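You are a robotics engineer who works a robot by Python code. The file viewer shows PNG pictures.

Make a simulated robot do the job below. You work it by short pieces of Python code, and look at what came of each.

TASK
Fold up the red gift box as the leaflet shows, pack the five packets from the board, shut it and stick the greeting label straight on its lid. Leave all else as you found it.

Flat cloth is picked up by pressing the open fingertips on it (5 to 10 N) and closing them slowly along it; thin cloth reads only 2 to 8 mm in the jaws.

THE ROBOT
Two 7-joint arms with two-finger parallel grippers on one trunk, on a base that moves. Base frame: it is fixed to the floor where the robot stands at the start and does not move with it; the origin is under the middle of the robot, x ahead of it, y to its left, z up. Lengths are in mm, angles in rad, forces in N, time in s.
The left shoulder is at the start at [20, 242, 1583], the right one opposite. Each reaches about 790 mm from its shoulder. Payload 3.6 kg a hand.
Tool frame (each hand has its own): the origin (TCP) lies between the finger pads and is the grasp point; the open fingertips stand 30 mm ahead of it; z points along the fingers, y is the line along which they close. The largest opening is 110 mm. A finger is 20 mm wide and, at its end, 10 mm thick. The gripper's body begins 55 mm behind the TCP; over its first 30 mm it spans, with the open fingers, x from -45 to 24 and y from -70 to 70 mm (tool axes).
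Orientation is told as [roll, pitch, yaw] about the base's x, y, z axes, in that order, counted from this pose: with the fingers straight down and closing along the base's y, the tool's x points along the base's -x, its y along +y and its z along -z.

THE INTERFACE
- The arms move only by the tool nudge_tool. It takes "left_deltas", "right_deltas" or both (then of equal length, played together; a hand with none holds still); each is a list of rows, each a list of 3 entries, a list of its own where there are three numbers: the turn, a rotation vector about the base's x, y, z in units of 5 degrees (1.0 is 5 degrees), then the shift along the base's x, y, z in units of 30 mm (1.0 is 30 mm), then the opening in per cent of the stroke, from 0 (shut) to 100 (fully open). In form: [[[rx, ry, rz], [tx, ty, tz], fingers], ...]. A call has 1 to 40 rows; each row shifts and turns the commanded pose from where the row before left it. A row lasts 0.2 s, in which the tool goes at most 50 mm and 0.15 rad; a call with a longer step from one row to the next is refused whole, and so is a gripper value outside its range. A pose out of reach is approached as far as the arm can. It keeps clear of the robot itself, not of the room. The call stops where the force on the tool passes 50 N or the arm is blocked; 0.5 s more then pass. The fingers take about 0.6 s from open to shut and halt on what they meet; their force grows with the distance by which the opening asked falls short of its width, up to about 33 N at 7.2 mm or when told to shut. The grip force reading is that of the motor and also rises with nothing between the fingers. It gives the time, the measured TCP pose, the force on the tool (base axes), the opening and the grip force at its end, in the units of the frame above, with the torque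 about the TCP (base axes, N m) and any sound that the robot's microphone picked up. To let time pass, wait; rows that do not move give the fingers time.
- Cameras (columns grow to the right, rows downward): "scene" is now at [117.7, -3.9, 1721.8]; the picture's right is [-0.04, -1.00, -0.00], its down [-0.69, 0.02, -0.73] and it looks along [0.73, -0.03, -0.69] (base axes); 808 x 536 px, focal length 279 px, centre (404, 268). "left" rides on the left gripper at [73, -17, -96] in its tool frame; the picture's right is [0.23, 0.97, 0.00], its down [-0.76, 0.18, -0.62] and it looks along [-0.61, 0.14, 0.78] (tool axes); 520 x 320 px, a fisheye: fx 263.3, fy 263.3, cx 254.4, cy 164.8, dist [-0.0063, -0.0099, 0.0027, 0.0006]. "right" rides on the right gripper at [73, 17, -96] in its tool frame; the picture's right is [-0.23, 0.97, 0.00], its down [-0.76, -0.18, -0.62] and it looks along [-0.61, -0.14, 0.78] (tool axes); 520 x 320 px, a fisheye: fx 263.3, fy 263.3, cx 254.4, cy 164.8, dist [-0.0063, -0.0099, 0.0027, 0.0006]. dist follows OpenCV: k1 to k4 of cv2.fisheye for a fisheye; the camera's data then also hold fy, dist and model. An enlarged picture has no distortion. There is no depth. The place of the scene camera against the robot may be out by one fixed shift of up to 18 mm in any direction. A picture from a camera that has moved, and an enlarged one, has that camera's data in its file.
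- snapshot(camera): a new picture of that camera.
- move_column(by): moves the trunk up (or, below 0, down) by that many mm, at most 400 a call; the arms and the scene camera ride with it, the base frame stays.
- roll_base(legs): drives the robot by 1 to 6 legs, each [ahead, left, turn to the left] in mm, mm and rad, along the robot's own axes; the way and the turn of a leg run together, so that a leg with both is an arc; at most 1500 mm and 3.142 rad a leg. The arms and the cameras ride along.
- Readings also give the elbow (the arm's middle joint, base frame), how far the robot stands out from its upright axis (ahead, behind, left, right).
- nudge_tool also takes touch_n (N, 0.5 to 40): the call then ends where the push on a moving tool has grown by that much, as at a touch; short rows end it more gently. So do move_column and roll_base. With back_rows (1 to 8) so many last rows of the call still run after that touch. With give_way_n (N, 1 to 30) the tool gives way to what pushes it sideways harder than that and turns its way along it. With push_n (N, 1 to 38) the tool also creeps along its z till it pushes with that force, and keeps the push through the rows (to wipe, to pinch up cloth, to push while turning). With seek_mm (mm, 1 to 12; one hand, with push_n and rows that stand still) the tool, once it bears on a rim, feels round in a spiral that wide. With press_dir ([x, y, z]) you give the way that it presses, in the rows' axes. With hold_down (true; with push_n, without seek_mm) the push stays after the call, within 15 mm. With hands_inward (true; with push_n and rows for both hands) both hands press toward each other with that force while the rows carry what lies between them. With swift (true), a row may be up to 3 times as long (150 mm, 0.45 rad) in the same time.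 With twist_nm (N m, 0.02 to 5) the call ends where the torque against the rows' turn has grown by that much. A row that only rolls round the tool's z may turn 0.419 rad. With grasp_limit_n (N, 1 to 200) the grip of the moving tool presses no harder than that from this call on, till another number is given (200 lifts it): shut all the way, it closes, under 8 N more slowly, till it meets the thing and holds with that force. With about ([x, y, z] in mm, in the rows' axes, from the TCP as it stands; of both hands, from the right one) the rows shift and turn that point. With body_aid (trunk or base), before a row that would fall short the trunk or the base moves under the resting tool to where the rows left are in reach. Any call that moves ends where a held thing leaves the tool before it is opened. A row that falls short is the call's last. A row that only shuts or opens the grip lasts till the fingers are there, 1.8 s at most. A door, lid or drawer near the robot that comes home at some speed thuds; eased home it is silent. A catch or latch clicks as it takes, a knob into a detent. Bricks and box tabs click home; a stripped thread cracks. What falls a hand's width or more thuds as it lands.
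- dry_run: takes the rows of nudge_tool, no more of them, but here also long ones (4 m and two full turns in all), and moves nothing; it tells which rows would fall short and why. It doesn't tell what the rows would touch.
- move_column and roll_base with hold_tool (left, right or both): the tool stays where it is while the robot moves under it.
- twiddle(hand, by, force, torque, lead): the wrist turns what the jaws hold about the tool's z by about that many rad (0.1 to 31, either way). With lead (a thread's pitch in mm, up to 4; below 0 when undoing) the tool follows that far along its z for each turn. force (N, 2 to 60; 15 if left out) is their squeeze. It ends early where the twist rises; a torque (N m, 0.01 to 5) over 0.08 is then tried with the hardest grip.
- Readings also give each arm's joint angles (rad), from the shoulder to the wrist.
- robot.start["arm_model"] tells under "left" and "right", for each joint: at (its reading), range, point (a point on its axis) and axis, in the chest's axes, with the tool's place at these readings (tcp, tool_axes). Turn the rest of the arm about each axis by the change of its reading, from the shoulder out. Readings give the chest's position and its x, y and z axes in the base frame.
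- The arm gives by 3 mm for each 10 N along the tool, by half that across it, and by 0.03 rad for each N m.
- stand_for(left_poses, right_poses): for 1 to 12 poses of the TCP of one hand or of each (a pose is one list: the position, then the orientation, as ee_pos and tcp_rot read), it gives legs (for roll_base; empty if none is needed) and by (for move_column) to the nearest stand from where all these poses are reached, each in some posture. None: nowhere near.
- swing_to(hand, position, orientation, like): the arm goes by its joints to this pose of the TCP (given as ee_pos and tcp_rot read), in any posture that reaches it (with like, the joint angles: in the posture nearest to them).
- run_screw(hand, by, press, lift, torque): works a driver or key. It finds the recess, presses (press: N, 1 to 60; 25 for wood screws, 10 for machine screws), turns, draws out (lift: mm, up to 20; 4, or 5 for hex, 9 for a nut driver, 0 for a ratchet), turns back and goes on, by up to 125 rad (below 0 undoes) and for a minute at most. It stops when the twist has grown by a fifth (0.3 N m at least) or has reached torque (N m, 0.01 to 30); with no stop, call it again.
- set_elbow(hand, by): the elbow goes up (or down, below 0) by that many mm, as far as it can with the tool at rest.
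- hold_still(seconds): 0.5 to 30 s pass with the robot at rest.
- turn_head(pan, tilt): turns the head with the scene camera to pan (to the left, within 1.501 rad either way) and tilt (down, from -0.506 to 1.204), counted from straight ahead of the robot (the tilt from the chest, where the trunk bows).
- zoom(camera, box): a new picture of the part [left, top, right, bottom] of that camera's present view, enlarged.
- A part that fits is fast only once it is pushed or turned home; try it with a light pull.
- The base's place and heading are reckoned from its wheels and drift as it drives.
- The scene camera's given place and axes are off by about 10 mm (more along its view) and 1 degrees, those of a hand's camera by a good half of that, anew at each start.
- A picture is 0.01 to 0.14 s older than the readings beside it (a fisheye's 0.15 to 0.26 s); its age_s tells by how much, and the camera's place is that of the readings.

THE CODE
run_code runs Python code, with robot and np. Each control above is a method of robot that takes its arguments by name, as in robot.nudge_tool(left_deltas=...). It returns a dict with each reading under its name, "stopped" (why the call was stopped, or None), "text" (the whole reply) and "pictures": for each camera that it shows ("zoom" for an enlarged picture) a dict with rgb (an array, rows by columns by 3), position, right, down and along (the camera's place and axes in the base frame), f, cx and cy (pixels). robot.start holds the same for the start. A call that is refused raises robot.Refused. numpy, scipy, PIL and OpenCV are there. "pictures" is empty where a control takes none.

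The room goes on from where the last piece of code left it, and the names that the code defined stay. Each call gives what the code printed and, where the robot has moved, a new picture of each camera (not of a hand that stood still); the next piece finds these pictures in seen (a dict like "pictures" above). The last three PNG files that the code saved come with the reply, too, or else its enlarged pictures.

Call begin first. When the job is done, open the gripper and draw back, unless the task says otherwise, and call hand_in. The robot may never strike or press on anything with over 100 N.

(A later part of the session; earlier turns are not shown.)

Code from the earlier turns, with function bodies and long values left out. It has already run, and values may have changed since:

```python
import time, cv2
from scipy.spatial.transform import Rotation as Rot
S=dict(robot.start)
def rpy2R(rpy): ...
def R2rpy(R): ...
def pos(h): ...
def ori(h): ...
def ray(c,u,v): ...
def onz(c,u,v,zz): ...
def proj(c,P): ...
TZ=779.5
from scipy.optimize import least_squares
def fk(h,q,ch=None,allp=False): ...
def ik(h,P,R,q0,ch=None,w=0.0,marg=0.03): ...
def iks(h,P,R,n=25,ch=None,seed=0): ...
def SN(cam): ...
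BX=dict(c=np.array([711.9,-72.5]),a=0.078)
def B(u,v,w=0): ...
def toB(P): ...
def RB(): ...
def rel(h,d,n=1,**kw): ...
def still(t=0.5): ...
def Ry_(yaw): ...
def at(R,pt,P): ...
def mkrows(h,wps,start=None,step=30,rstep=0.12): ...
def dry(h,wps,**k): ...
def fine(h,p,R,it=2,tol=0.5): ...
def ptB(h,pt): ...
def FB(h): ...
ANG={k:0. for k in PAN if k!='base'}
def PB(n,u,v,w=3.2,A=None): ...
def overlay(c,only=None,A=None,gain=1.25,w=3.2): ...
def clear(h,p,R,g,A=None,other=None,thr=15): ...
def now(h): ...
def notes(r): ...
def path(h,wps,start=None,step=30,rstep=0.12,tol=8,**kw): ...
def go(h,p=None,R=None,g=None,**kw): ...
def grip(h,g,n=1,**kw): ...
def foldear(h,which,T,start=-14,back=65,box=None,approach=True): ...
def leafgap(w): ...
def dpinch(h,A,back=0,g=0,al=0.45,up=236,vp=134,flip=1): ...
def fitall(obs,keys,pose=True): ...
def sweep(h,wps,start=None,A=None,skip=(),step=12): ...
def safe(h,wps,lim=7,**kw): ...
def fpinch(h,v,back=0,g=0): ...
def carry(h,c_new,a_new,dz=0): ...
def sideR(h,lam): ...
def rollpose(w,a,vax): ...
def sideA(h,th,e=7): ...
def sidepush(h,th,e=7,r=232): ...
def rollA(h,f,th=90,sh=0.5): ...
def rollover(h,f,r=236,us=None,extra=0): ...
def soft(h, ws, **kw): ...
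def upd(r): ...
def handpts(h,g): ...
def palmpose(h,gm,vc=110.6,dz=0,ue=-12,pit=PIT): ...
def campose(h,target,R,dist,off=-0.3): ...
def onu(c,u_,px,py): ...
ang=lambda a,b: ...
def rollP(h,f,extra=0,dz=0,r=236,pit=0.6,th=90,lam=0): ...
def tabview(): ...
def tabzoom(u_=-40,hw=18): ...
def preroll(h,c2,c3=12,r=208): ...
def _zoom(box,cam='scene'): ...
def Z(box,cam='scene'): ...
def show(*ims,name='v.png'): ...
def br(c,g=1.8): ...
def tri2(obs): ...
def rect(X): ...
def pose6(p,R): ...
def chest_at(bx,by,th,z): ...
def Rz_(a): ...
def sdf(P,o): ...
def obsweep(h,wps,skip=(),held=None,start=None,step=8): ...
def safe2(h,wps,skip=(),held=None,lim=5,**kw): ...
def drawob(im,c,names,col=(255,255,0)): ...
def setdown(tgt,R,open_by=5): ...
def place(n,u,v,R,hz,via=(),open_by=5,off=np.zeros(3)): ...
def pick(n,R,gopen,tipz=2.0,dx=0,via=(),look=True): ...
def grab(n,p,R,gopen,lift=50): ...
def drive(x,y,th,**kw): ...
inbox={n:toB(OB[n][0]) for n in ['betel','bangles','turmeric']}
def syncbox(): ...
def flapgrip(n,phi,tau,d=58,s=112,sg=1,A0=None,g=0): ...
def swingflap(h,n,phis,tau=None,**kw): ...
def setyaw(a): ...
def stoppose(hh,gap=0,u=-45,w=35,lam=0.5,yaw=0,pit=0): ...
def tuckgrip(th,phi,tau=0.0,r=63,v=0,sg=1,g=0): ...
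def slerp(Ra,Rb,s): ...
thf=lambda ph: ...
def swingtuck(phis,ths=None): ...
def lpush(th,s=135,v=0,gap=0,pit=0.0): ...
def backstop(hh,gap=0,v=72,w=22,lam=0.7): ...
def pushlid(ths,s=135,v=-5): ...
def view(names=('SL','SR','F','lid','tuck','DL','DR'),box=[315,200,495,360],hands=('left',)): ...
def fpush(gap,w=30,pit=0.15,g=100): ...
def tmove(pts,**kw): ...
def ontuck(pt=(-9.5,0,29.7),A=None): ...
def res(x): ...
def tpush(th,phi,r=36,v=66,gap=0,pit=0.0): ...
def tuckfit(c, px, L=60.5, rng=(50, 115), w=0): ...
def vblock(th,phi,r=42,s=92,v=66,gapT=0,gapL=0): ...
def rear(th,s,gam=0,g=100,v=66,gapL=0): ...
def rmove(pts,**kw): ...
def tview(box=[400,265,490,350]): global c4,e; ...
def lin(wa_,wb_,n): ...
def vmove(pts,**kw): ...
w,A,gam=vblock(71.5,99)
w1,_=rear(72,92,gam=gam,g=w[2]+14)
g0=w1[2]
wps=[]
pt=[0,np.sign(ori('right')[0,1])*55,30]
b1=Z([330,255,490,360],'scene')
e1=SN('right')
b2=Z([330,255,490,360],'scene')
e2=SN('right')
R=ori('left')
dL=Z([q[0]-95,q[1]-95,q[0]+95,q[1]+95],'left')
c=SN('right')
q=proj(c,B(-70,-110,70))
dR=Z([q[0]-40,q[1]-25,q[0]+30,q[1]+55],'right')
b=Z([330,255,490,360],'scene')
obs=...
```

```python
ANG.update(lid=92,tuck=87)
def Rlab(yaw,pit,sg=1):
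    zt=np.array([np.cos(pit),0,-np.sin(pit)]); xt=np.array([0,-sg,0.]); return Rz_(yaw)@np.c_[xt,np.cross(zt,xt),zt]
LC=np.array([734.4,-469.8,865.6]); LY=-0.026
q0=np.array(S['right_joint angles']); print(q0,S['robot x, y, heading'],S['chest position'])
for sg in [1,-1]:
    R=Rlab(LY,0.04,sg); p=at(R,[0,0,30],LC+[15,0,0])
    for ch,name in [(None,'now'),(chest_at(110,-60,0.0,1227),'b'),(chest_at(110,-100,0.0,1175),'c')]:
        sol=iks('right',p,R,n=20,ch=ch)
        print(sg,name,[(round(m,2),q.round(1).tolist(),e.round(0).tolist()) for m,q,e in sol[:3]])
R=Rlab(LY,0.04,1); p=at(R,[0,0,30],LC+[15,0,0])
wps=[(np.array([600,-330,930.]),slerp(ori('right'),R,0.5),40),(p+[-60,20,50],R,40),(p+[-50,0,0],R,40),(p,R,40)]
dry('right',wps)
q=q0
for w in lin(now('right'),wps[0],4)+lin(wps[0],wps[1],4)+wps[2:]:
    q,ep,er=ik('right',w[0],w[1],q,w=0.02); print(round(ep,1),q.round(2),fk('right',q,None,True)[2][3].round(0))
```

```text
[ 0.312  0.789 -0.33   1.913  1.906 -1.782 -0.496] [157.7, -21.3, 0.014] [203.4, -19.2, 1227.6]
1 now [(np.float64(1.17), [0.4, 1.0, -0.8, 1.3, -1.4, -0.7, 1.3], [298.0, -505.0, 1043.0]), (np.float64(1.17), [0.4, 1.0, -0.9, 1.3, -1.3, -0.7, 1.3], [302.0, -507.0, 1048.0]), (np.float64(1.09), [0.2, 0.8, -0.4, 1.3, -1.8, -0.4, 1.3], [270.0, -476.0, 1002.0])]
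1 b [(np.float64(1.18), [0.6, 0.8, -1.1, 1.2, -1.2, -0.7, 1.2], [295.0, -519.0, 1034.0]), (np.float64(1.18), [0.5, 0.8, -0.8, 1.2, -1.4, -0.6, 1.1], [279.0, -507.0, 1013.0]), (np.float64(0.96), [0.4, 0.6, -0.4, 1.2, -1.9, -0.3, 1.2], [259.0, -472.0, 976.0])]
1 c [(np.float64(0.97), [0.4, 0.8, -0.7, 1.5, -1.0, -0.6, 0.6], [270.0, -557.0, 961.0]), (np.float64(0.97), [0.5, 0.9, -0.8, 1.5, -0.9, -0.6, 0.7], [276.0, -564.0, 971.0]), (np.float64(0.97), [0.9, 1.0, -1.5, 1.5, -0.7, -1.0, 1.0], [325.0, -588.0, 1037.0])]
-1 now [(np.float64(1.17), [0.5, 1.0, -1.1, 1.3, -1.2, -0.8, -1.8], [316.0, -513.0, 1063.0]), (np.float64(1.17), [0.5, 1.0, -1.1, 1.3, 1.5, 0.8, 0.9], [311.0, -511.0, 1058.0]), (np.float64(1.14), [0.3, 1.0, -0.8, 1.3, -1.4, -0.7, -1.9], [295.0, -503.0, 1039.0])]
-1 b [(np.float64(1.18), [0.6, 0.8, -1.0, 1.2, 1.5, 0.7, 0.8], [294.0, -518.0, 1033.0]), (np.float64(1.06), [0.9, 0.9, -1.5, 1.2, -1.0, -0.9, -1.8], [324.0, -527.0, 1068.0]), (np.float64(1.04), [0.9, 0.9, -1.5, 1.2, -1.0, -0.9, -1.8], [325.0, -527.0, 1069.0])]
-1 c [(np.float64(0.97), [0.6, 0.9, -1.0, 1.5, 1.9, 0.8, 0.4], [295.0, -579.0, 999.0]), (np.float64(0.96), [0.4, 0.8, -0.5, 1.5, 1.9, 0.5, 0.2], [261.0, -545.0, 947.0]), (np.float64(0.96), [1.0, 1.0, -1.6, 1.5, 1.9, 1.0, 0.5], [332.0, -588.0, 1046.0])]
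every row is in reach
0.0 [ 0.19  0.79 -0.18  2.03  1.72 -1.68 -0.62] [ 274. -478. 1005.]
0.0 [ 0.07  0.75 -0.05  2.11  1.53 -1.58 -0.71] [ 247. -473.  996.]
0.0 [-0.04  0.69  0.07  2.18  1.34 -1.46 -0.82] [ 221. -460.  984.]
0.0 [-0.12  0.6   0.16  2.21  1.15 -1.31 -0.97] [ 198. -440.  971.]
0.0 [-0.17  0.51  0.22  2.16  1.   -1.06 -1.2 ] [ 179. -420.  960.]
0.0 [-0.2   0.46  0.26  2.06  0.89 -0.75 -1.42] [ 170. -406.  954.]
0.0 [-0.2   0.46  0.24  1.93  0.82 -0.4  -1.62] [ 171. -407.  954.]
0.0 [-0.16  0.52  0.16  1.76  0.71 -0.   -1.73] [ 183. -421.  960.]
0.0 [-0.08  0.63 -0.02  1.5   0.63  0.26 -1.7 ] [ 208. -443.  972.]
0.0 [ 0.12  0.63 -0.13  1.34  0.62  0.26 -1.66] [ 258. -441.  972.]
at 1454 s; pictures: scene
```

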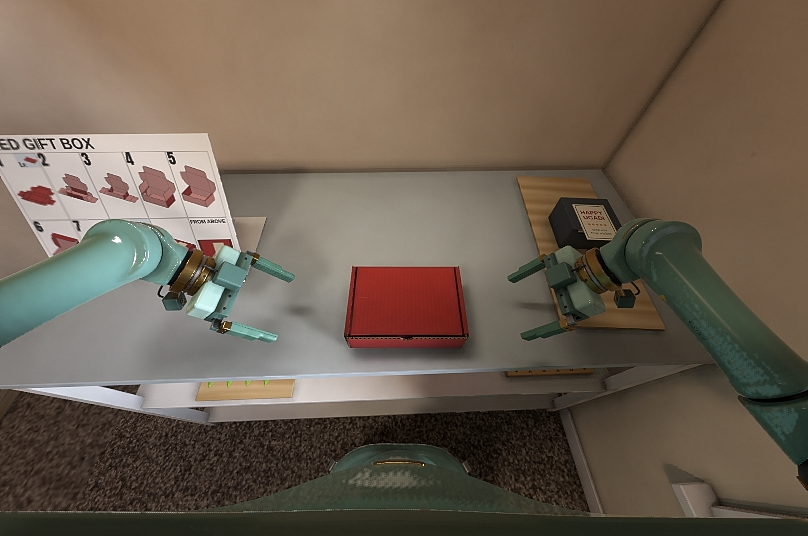

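```python
go('right',np.array([590,-240,960.]),rpy2R([0,-0.2,np.pi/2]),g=40,step=22)
go('left',np.array([520,290,960.]),rpy2R([0,-0.5,-1.2]),g=100,step=22)
drive(95,-90,0.01)
r=upd(robot.set_elbow(hand='right',by=100)); print(S['right_joint angles'],S['right_elbow'])
R=Rlab(LY,0.04,1); p=at(R,[0,0,30],LC+[15,0,0])
wps=[(np.array([610,-370,950.]),slerp(ori('right'),R,0.55),40),(p+[-55,15,50],R,40)]
q=np.array(S['right_joint angles'])
for w in lin(now('right'),wps[0],3)+lin(wps[0],wps[1],3)+[(p+[-50,0,0],R,40),(p,R,40)]:
    q,ep,er=ik('right',w[0],w[1],q,w=0.02); print(round(ep,1),q.round(2),fk('right',q,None,True)[2][3].round(0))
print(sweep('right',wps),obsweep('right',wps,skip=list(inbox))); dry('right',wps+[(p+[-50,0,0],R,40),(p,R,40)])
```

```text
None [99.5, -89.7, 0.009] [ 525.3 -310.7  959.1] [455.2 218.2 960.1] [327.7, -546.1, 1061.7]
[1.34, 0.997, -1.405, 2.005, 1.944, -1.634, -0.082] [345.3, -574.9, 1164.0]
0.0 [ 1.26  1.08 -1.36  2.09  1.58 -1.46 -0.16] [ 326. -589. 1158.]
0.0 [ 1.16  1.14 -1.34  2.14  1.16 -1.27 -0.12] [ 304. -600. 1150.]
0.0 [ 1.02  1.16 -1.32  2.12  0.66 -1.09  0.01] [ 287. -604. 1136.]
0.0 [ 0.86  1.17 -1.28  2.04  0.18 -0.95  0.21] [ 272. -605. 1121.]
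0.0 [ 0.72  1.13 -1.23  1.89 -0.33 -0.89  0.52] [ 264. -599. 1099.]
0.0 [ 0.66  1.04 -1.22  1.66 -0.78 -0.95  0.91] [ 268. -585. 1075.]
0.0 [ 0.65  0.95 -1.26  1.44 -0.97 -0.93  1.12] [ 276. -567. 1052.]
0.0 [ 0.76  0.84 -1.28  1.23 -1.03 -0.82  1.16] [ 309. -542. 1045.]
(99, '') (45.0, 'f+/label wp1 s=1.00')
every row is in reach
at 1460 s; pictures: scene, right, left
```

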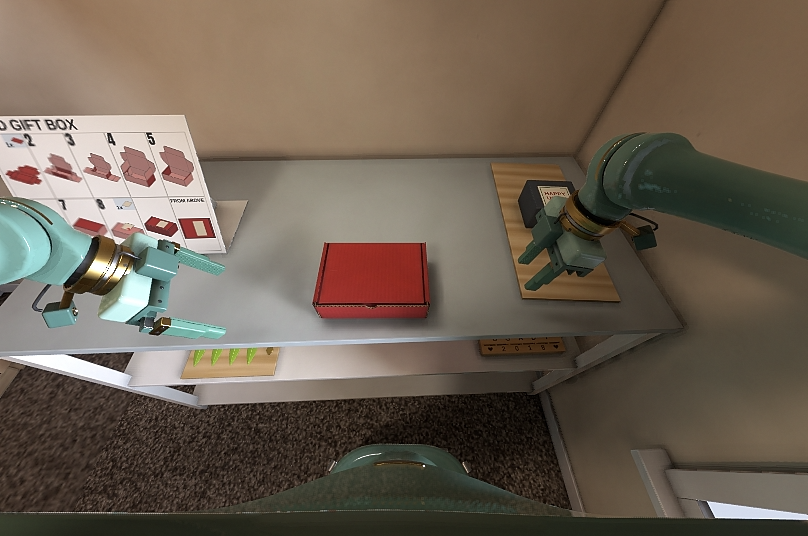

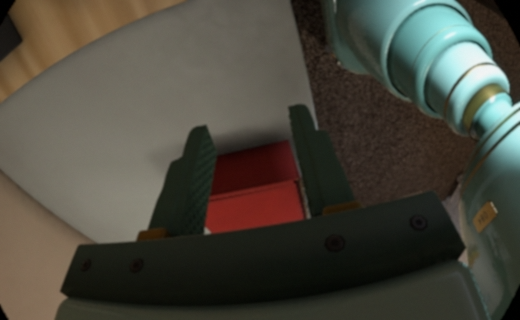

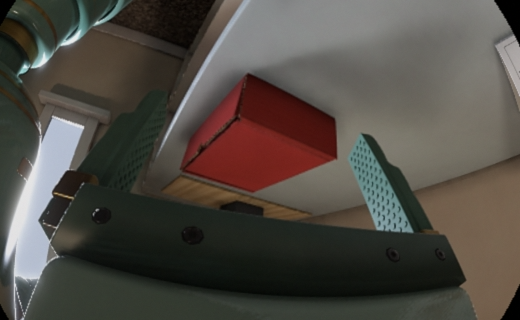

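```python
c=Z([500,370,680,515],'scene'); show(br(c,1.6)); print(S['stands out'],S['right_elbow'])
cs=SN('scene')
for px in [(683,329),(575,156)]: print('table corner',onz(cs,*px,TZ).round(0))
```

```text
[482.0, 285.0, 620.0, 556.0] [345.3, -574.9, 1164.0]
table corner [ 496. -691.  780.]
table corner [1121. -669.  780.]
at 1460 s; pictures: v.png
```

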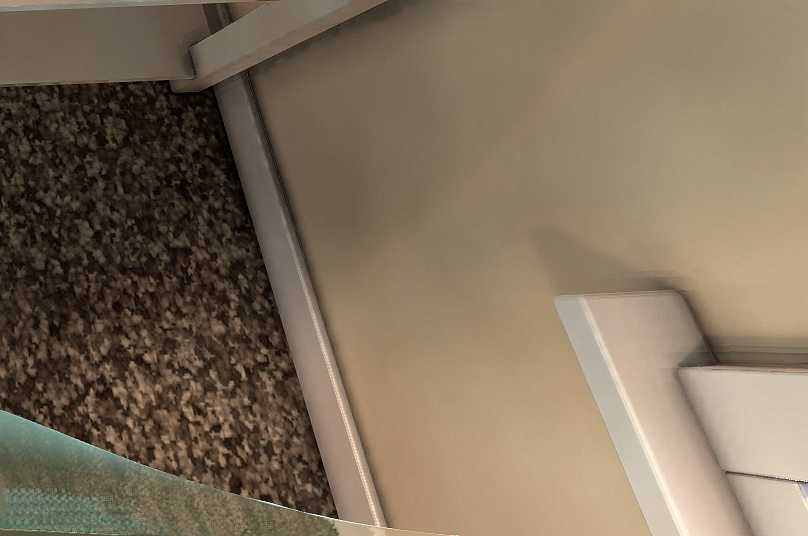

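```python
a_,b_=onz(c,216,95,0),onz(c,335,510,0); print(a_.round(0),b_.round(0))
def ony(c,px,y):
    o,d=ray(c,*px); return o+d*(y-o[1])/d[1]
yw=b_[1]-15
print('sill at wall',ony(c,(680,291),yw).round(0),'frame',ony(c,(718,362),yw).round(0)); zs=ony(c,(680,291),yw)[2]; print('sill tip',onz(c,580,297,zs).round(0))
```

```text
[ 502. -708.    0.] [ 121. -727.    0.]
sill at wall [ 288. -742.  529.] frame [ 250. -742.  534.]
sill tip [ 284. -673.  529.]
at 1460 s; pictures: none, as the robot has not moved
```

```python
r=upd(robot.set_elbow(hand='right',by=-35))
sk=list(inbox)
safe2('right',wps,skip=sk,step=20); print(S['right_joint angles'],S['right_elbow'])
safe2('right',[(p+[-45,0,12],R,40)],skip=sk,step=12); still(0.6); print(S['right_joint angles'],S['right_elbow'])
c=SN('right'); q=proj(c,LC); dR=Z([q[0]-90,max(0,q[1]-90),q[0]+90,q[1]+90],'right'); b=Z([505,165,605,240],'scene')
show(drawob(br(dR,1.4),dR,['label','plate']),br(c,1.4),drawob(br(b,1.3),b,['label']))
```

```text
[0.344, 0.918, -0.747, 1.651, -0.923, -0.712, 0.754] [231.1, -565.6, 1029.6]
[0.372, 0.85, -0.764, 1.459, -1.161, -0.656, 0.951] [240.9, -550.4, 1016.6]
at 1466 s; pictures: scene, right, v.png
```

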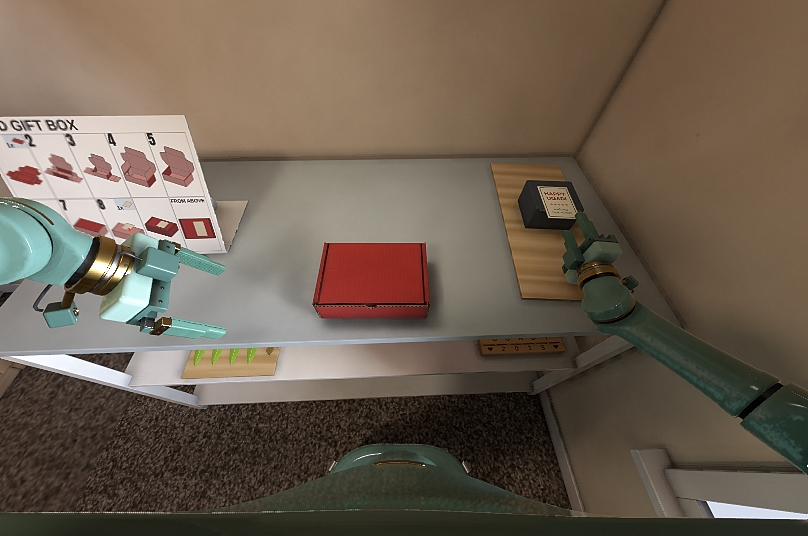

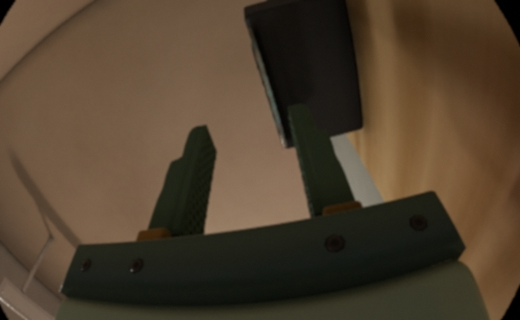

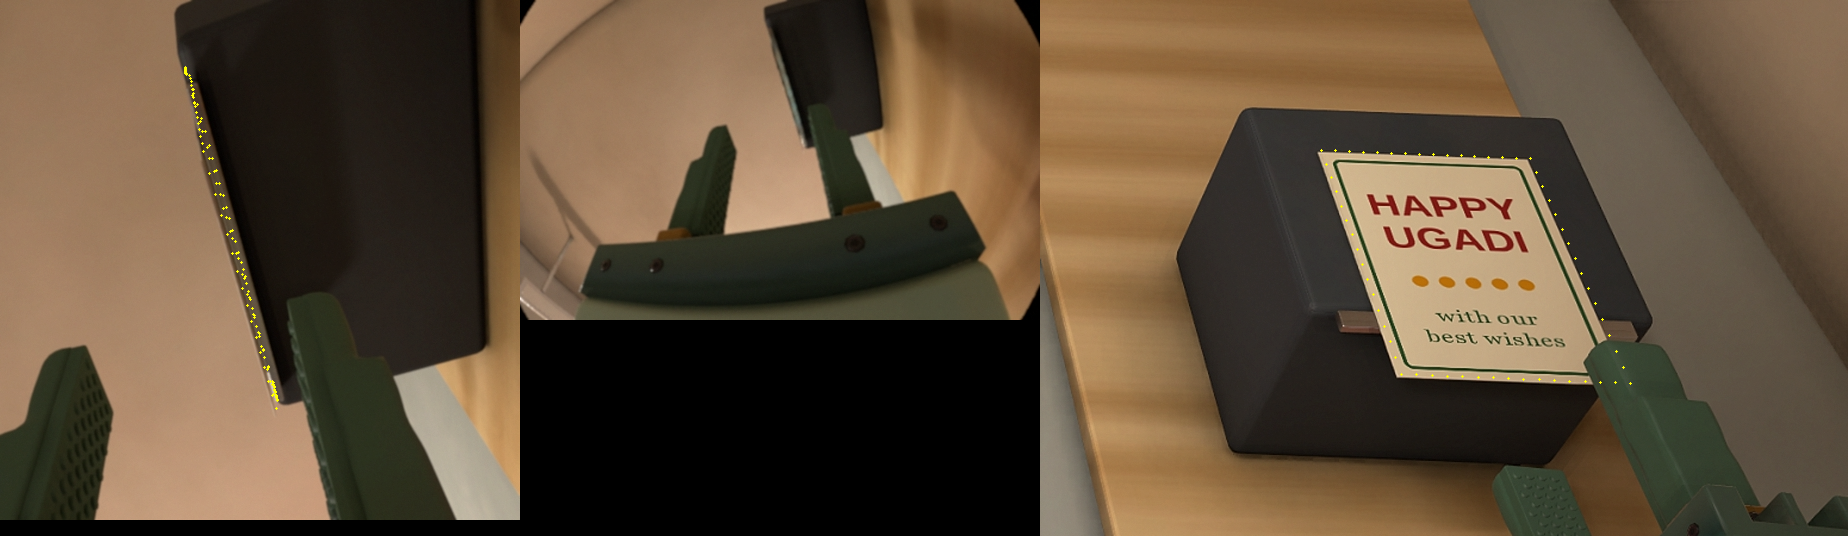

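```python
Xl=[onz(b,u-1040,v,866.2) for u,v in [(1397,377),(1317,152),(1528,158)]]; print(np.round(Xl,1))
LC=np.array([734.4,-468.6,866.2])
R=Rlab(LY,0.025,1); p=at(R,[0,0,30],LC+[13,-0.3,0])
go('right',p+[-30,0,0],R,g=22,step=8); fine('right',p+[-25,0,0],R)
go('right',p,R,step=4); fine('right',p,R,it=3,tol=0.5); still(0.6); print((pos('right')-p).round(1),FB('right'),R2rpy(ori('right')),R2rpy(R))
c=SN('right'); q=proj(c,LC); dR=Z([q[0]-50,max(0,q[1]-50),q[0]+50,q[1]+50],'right'); b=Z([525,175,605,240],'scene')
show(br(dR,1.6),drawob(br(dR,1.6),dR,['label']),drawob(br(b,1.3),b,['label']))
```

```text
[[ 734.  -430.2  866.2]
 [ 848.4 -433.1  866.2]
 [ 847.8 -510.3  866.2]]
[ 0.4  0.8 -0.3] [-0.7  0.5 -0.5] [-1.549 -0.06   1.543] [-1.54574366 -0.06484521  1.54317258]
at 1475 s; pictures: scene, right, v.png
```

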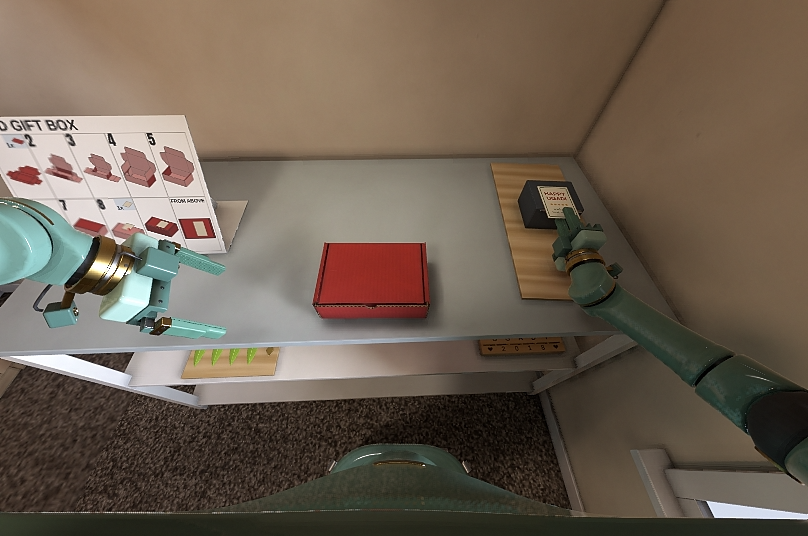

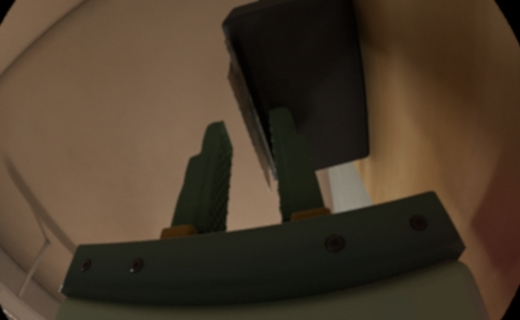

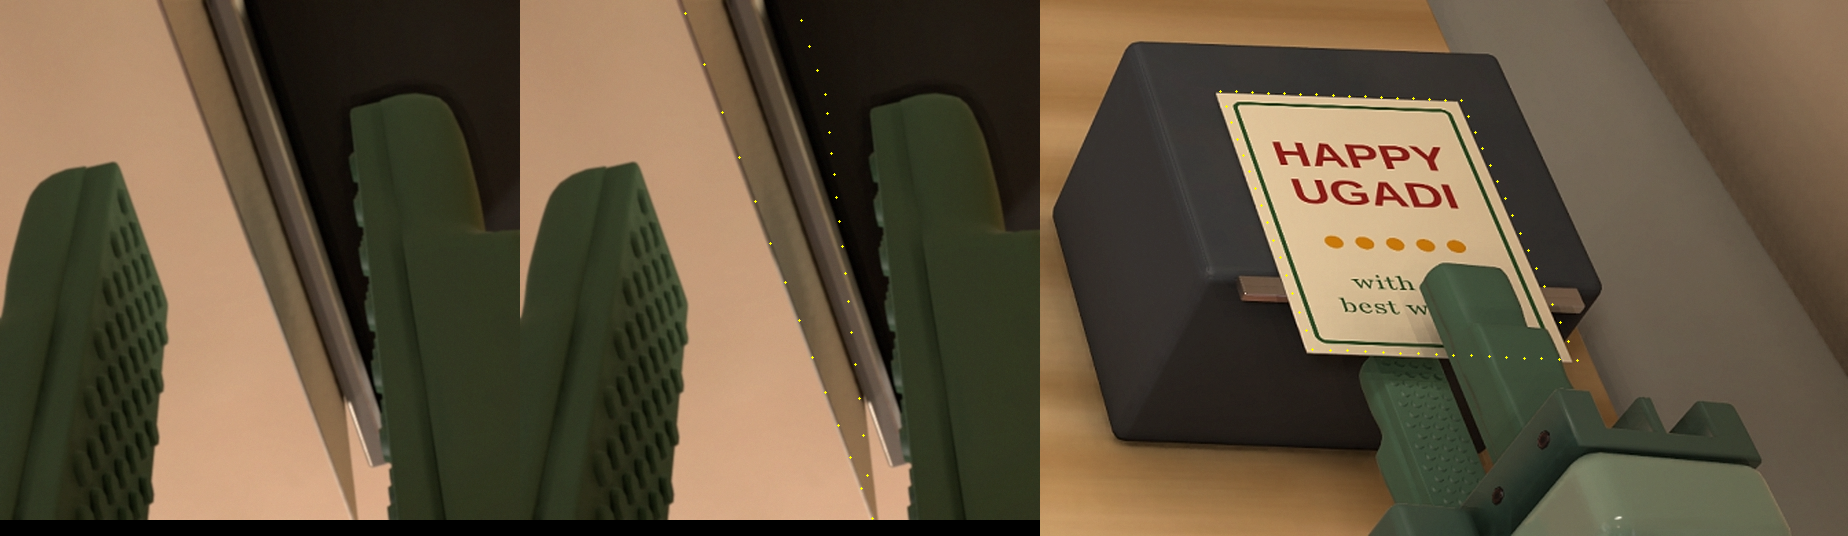

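```python
grip('right',8,3); r=grip('right',0,6,grasp_limit_n=12); still(1); print(S['right_opening'],S['right_grip_force'],np.round(S['right_mean force'],2))
ims=[br(Z([525,175,605,240],'scene'),1.3)]
dx=R[:,2].copy(); dx[2]=0
for k in range(6):
    r=rel('right',-dx*1.5+[0,0,0.4],1); notes(r); still(0.5); F=np.array(S['right_mean force']); print((pos('right')-p).round(1),F.round(1),S['right_opening'])
    if np.linalg.norm(F)>8: break
ims.append(br(Z([525,175,605,240],'scene'),1.3)); show(*ims)
```

```text
0.0 31.1 [0.12 0.25 2.13]
[-2.   0.3  0.7] [ 0.3 -0.   1.4] 0.0
[-1.5  1.3  1.5] [0.1 0.1 1.3] 0.0
[-4.3  1.1  1.8] [ 0.2 -0.3  0.7] 0.0
[-6.3  0.3  1.5] [-0.1  0.   0.4] 0.0
[-6.5  0.5  1.8] [ 0.  -0.2  0.3] 0.0
[-9.   1.6  4.2] [ 0.  -0.1  0.6] 0.0
at 1485 s; pictures: scene, right, v.png
```

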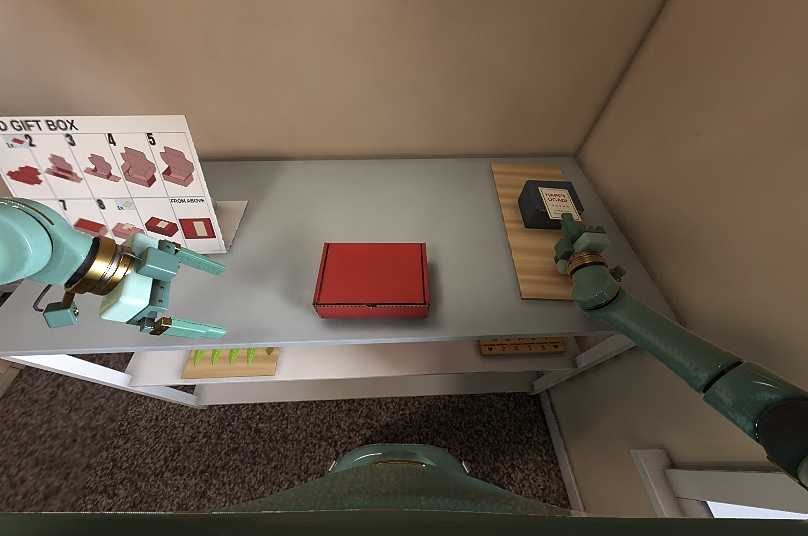

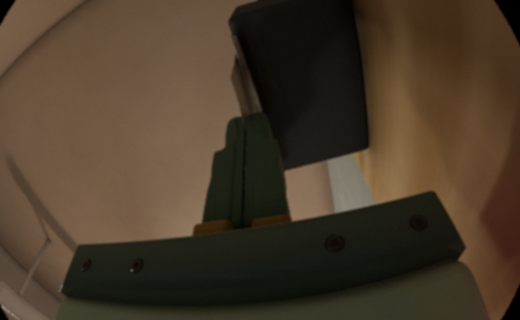

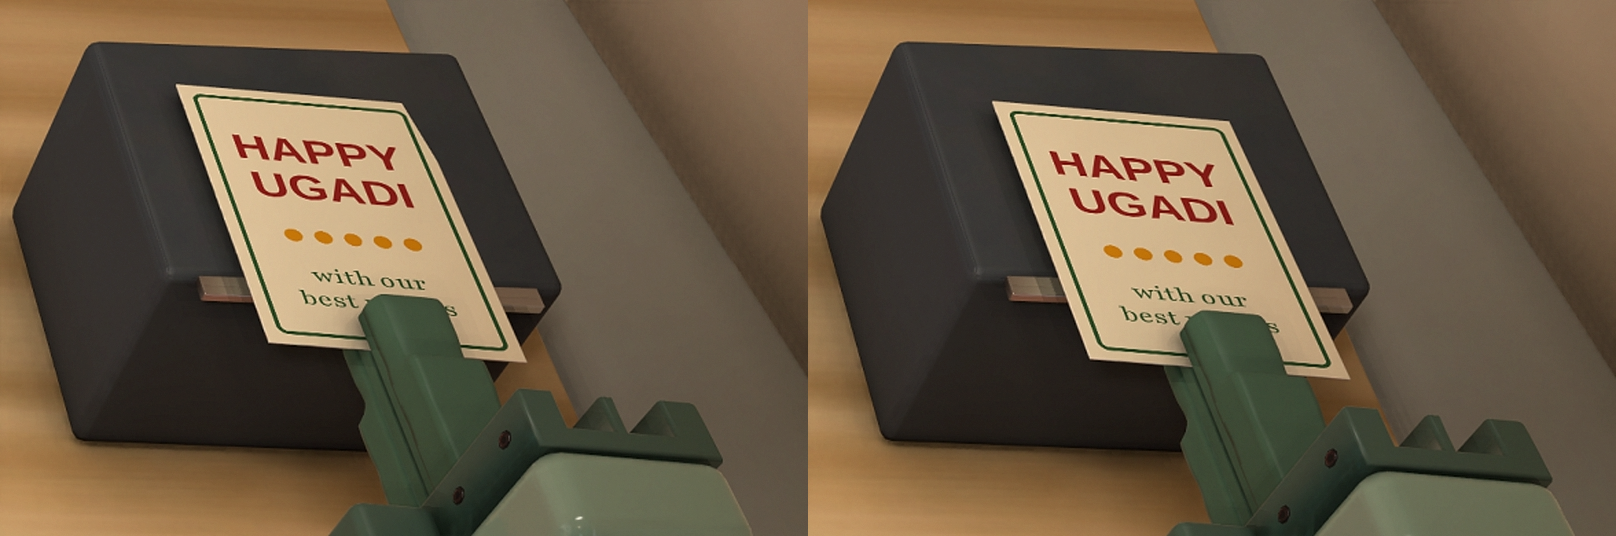

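```python
go('right',pos('right')+[-5,0,20],R,step=5)
go('right',pos('right')+[-40,30,45],R,step=12); still(1)
print(S['right_opening'],S['right_grip_force'],pos('right'),R2rpy(ori('right')))
cs=SN('scene'); q=proj(cs,pos('right')+[70,0,0]); b=Z([q[0]-45,q[1]-38,q[0]+45,q[1]+38],'scene')
c=SN('right'); dR=Z([170,0,330,160],'right')
show(br(b,1.3),br(dR,1.6),br(c,1.5))
```

```text
0.0 30.7 [ 663.5 -438.7  934.8] [-1.544 -0.068  1.543]
at 1489 s; pictures: scene, right, v.png
```

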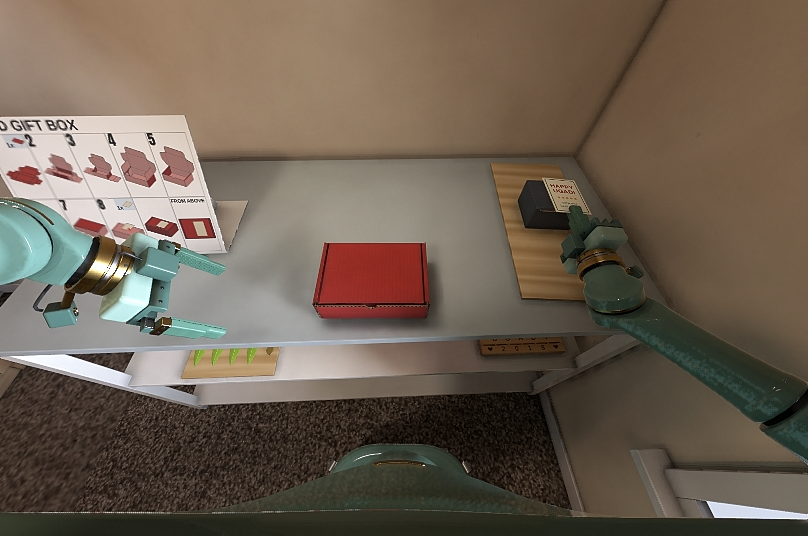

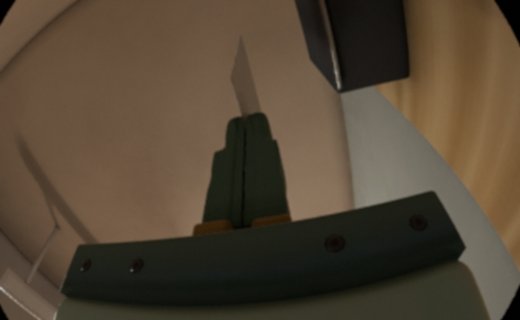

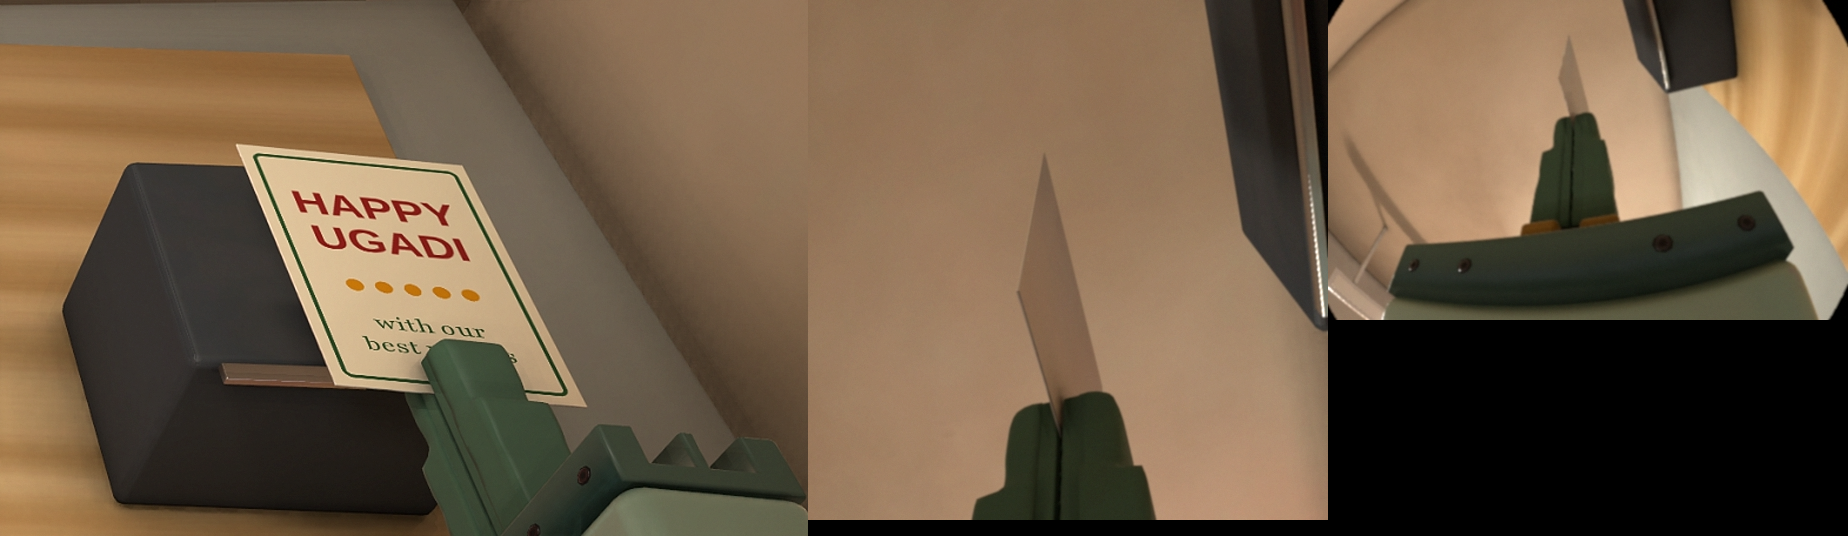

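```python
LCN={'nl':(-57,38),'nr':(-57,-38),'fl':(57,38),'fr':(57,-38)}
def labfit(obs,x0=None):
    # obs: (camera, corner, pixel, tcp, R); pose of the label in the tool frame
    R0=np.c_[[0,0,1],[-1,0,0],[0,-1,0]].astype(float)
    def f(x):
        Rl=Rot.from_rotvec(x[3:]/100).as_matrix()@R0; out=[]
        for cc,k,px,pt_,Rt in obs:
            o,d_=ray(cc,*px); out+=list(np.cross(pt_+Rt@(x[:3]+Rl@np.r_[LCN[k],0])-o,d_))
        near=x[:3]+Rl@np.array([-50,0,0])
        return np.r_[out,near[1]*1.0]
    s=least_squares(f,[0,0,74,0,0,0] if x0 is None else x0); print('label in tool',s.x[:3].round(1),np.degrees(s.x[3:]/100).round(2),np.linalg.norm(f(s.x)[:-1].reshape(-1,3),axis=1).round(1))
    return s.x[:3],Rot.from_rotvec(s.x[3:]/100).as_matrix()@R0
print(ori('right').round(2))
pt_,Rt=pos('right').copy(),ori('right').copy()
lobs=[(b,'fl',(236,144),pt_,Rt),(b,'fr',(461,165),pt_,Rt),(b,'nr',(587,407),pt_,Rt),(b,'nl',(334,385),pt_,Rt),(dR,'fr',(237,152),pt_,Rt),(dR,'nr',(210,292),pt_,Rt)]
Lp,LR=labfit(lobs)
c1=Z([302,285,347,325],'scene'); c2=Z([398,285,443,325],'scene'); c3=Z([308,232,353,272],'scene'); c4=Z([395,232,440,272],'scene')
show(overlay(c1,['SL','F','lid'],None,1.4,w=0),overlay(c2,['SR','F','lid'],None,1.4,w=0)); show(overlay(c3,['SL','lid'],None,1.4,w=0),overlay(c4,['SR','lid'],None,1.4,w=0),name='w.png')
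```

```text
[[-0.03 -0.03  1.  ]
 [-1.    0.   -0.03]
 [-0.   -1.   -0.03]]
label in tool [-2.9 -0.9 71.6] [ 0.1  -0.13  3.8 ] [0.6 0.7 0.8 0.2 1.1 0.7]
at 1489 s; pictures: v.png, w.png
```

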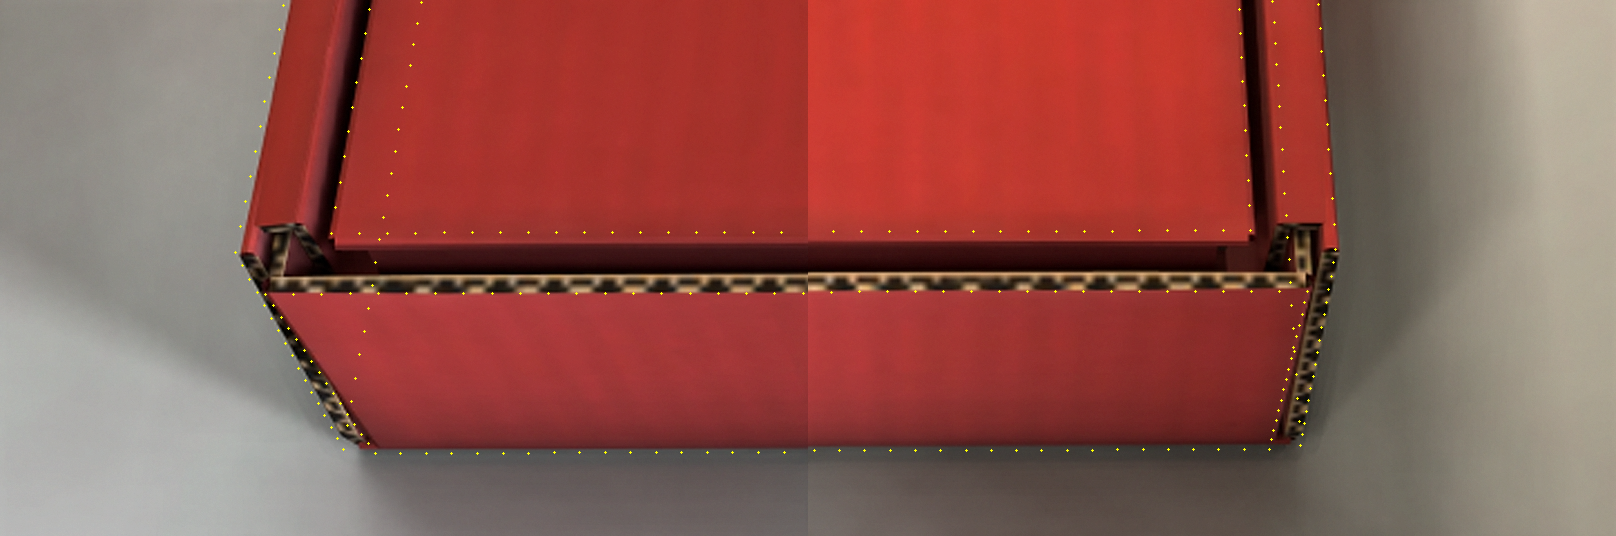

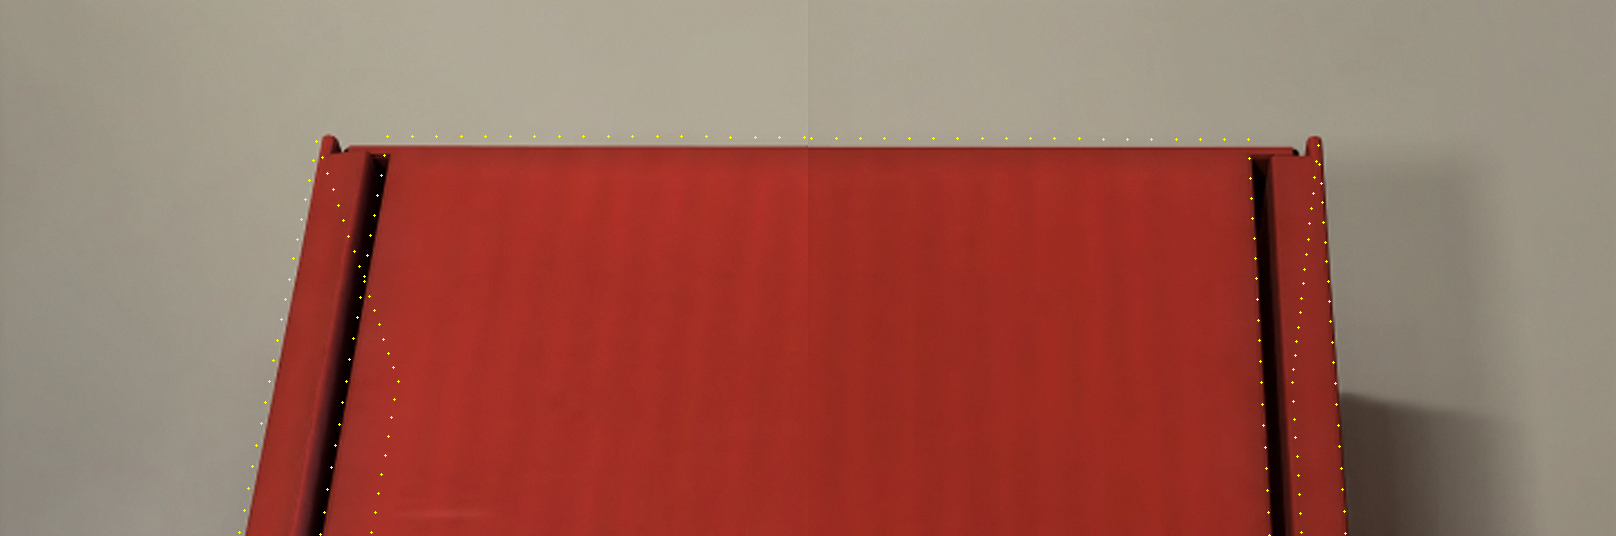

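```python
BX['c']=BX['c']+np.array([0.3,-0.6])
def lidw(u): return float(PB('lid',146+(76-u),0,0)[2])
print(lidw(57),lidw(-57))
TU,TV=-0.3,-19.6
def labpose(gam,up=0,du=0,dv=0,dyaw=0,roll=0):
    Rl=Rz_(dyaw)@RB()@Rot.from_rotvec([0,gam,0]).as_matrix()@Rot.from_rotvec([roll,0,0]).as_matrix()
    far=B(TU+57+du,TV+dv,lidw(57)+0.2+up); cen=far-Rl@np.array([57,0,0])
    Rt=Rl@LR.T; return (cen-Rt@Lp,Rt,0)
GAM=np.radians(7.5)
w=labpose(GAM); print(w[0],clear('right',*w,thr=12))
wps=[(np.array([600,-300,935.]),slerp(ori('right'),w[1],0.4),0),(w[0]+[10,-60,50],w[1],0),labpose(GAM,up=12)]
t=robot.dry_run(right_deltas=mkrows('right',wps+[w,(w[0]+[-50,0,10],w[1],0)],step=1e4,rstep=10))['text']; print(t,sweep('right',wps)); assert 'every row' in t
go('left',np.array([600,215,885.]),rpy2R([0,-0.75,-np.pi/2]),g=100,step=22)
path('right',wps,step=14); fine('right',wps[-1][0],wps[-1][1]); still(0.8); print(S['right_joint angles'],S['right_elbow'],(pos('right')-wps[-1][0]).round(1))
def labW(k): return pos('right')+ori('right')@(Lp+LR@np.r_[LCN[k],0])
def drawlab(im,c,C=None,col=(0,255,255)):
    C=[labW(k) for k in ['nl','nr','fr','fl']] if C is None else C
    for a,b_ in zip(C,C[1:]+C[:1]):
        for s in np.linspace(0,1,25):
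            q=proj(c,a+(b_-a)*s); cv2.circle(im,(int(round(q[0])),int(round(q[1]))),1,col,-1)
    return im
b=Z([305,228,440,322],'scene'); c=SN('left'); q=proj(c,B(0,-20,80)); dL=Z([q[0]-65,q[1]-65,q[0]+65,q[1]+65],'left')
show(drawlab(overlay(b,['lid','F'],None,1.2,w=0),b),drawlab(overlay(dL,['lid'],None,1.5,w=0),dL),br(dL,1.5))
```

```text
72.53593488588304 68.55739226179797
[512.12300712 -48.8765664  868.44737594] f+/F:3 f+/lid:3 f+/tuck:4
every row is in reach (np.float64(14.8), 'f+/lid s=1.00')
[0.218, 0.047, -1.147, 1.642, -0.892, -1.363, 0.244] [208.2, -321.5, 914.0] [ 0.6 -1.5  0.4]
at 1501 s; pictures: scene, right, left, v.png
```

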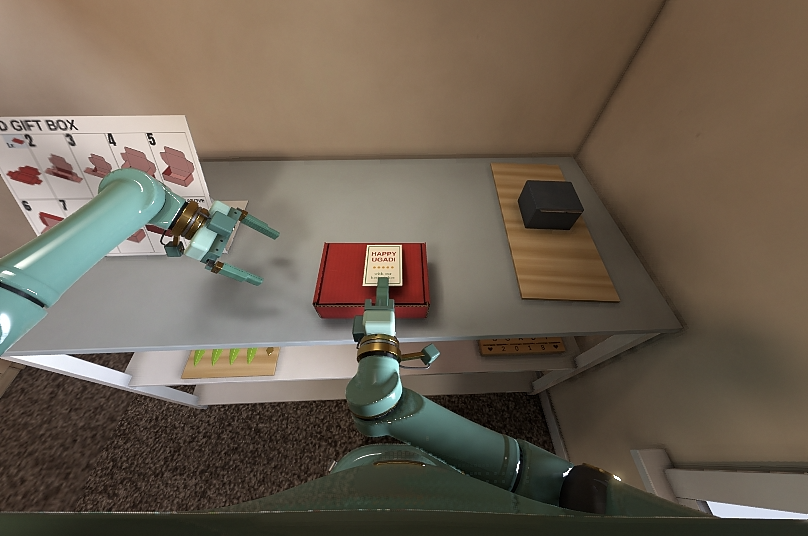

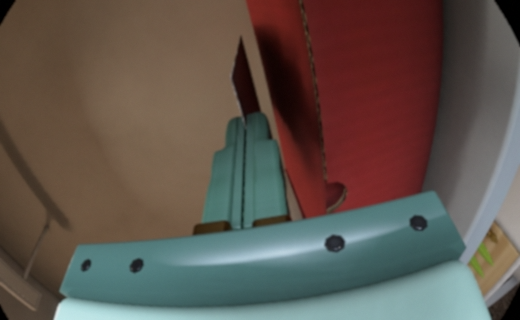

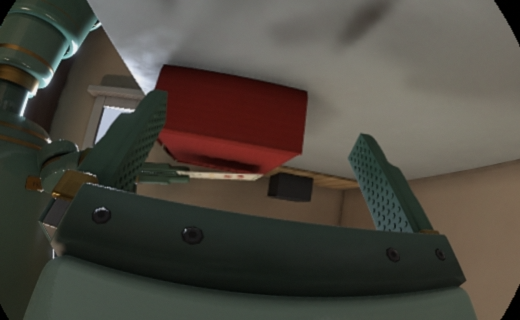

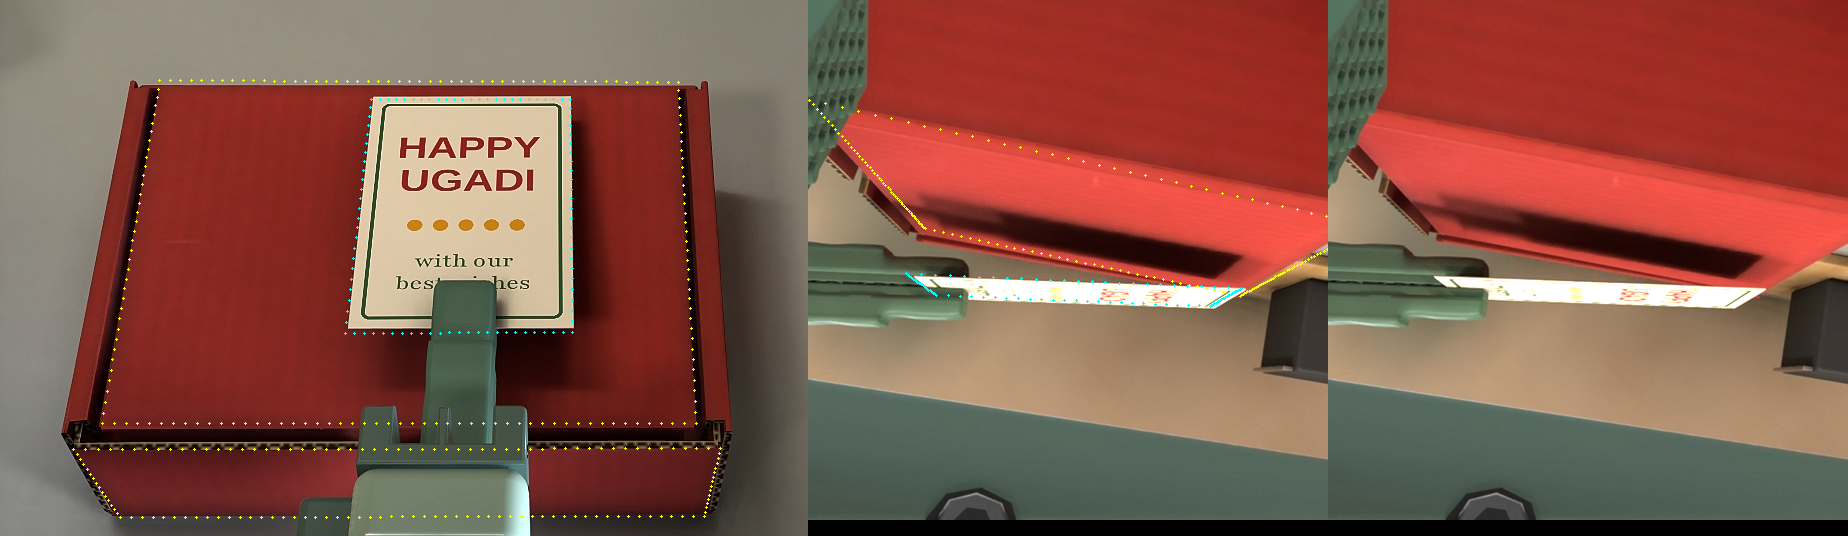

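```python
pt_,Rt=pos('right').copy(),ori('right').copy(); dR=Z([170,0,330,160],'right')
lobs=[(b,'fl',(373,97),pt_,Rt),(b,'fr',(571,97),pt_,Rt),(b,'nr',(574,328),pt_,Rt),(b,'nl',(348,328),pt_,Rt),(dR,'fr',(237,152),pt_,Rt),(dR,'nr',(210,292),pt_,Rt),
(dL,'nl',(106,276),pt_,Rt),(dL,'fl',(438,289),pt_,Rt),(dL,'fr',(406,307),pt_,Rt)]
Lp,LR=labfit(lobs)
obs=[(b,'F',(-143.5,110,0),(75,449)),(b,'F',(-143.5,-110,0),(721,448)),(b,'SL',(-77,181.7,0),(62,433)),(b,'SR',(-77,-181.7,0),(732,432)),(b,'base',(-76,113.5,0),(115,517)),(b,'base',(-76,-113.5,0),(712,514))]
fitall(obs,['F'])
for px,ww in [((159,88),73),((679,89),73),((101,430),69),((696,429),69)]: print(toB(onz(b,*px,TZ+ww)).round(1))
w=labpose(GAM,up=4); go('right',w[0],w[1],step=3); fine('right',w[0],w[1],it=3); still(0.8)
print([toB(labW(k)).round(1) for k in LCN])
b=Z([345,232,420,302],'scene'); dL=Z([q[0]-65,q[1]-65,q[0]+65,q[1]+65],'left'); dR=Z([190,0,330,160],'right')
show(drawlab(overlay(b,['lid','F'],None,1.2,w=0),b),br(dL,1.5),br(dR,1.5))
```

```text
label in tool [-2.5 -0.9 73.4] [-0.01 -0.13  3.85] [0.5 0.3 0.3 0.5 0.7 0.8 0.9 0.3 0.5]
box [581.9 -25.1] 0.0254 {'F': 85.7} [0.2 0.1 0.2 0.5 0.8 0.5]
[ 72.7 102.3  73. ]
[  72.8 -102.3   73. ]
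[-75.4 102.2  69. ]
[ -75.5 -101.7   69. ]
[array([-56.4,  18. ,  90.7]), array([-56.6, -58. ,  90.9]), array([56.6, 17.6, 75.1]), array([ 56.3, -58.4,  75.3])]
at 1506 s; pictures: scene, right, v.png
```

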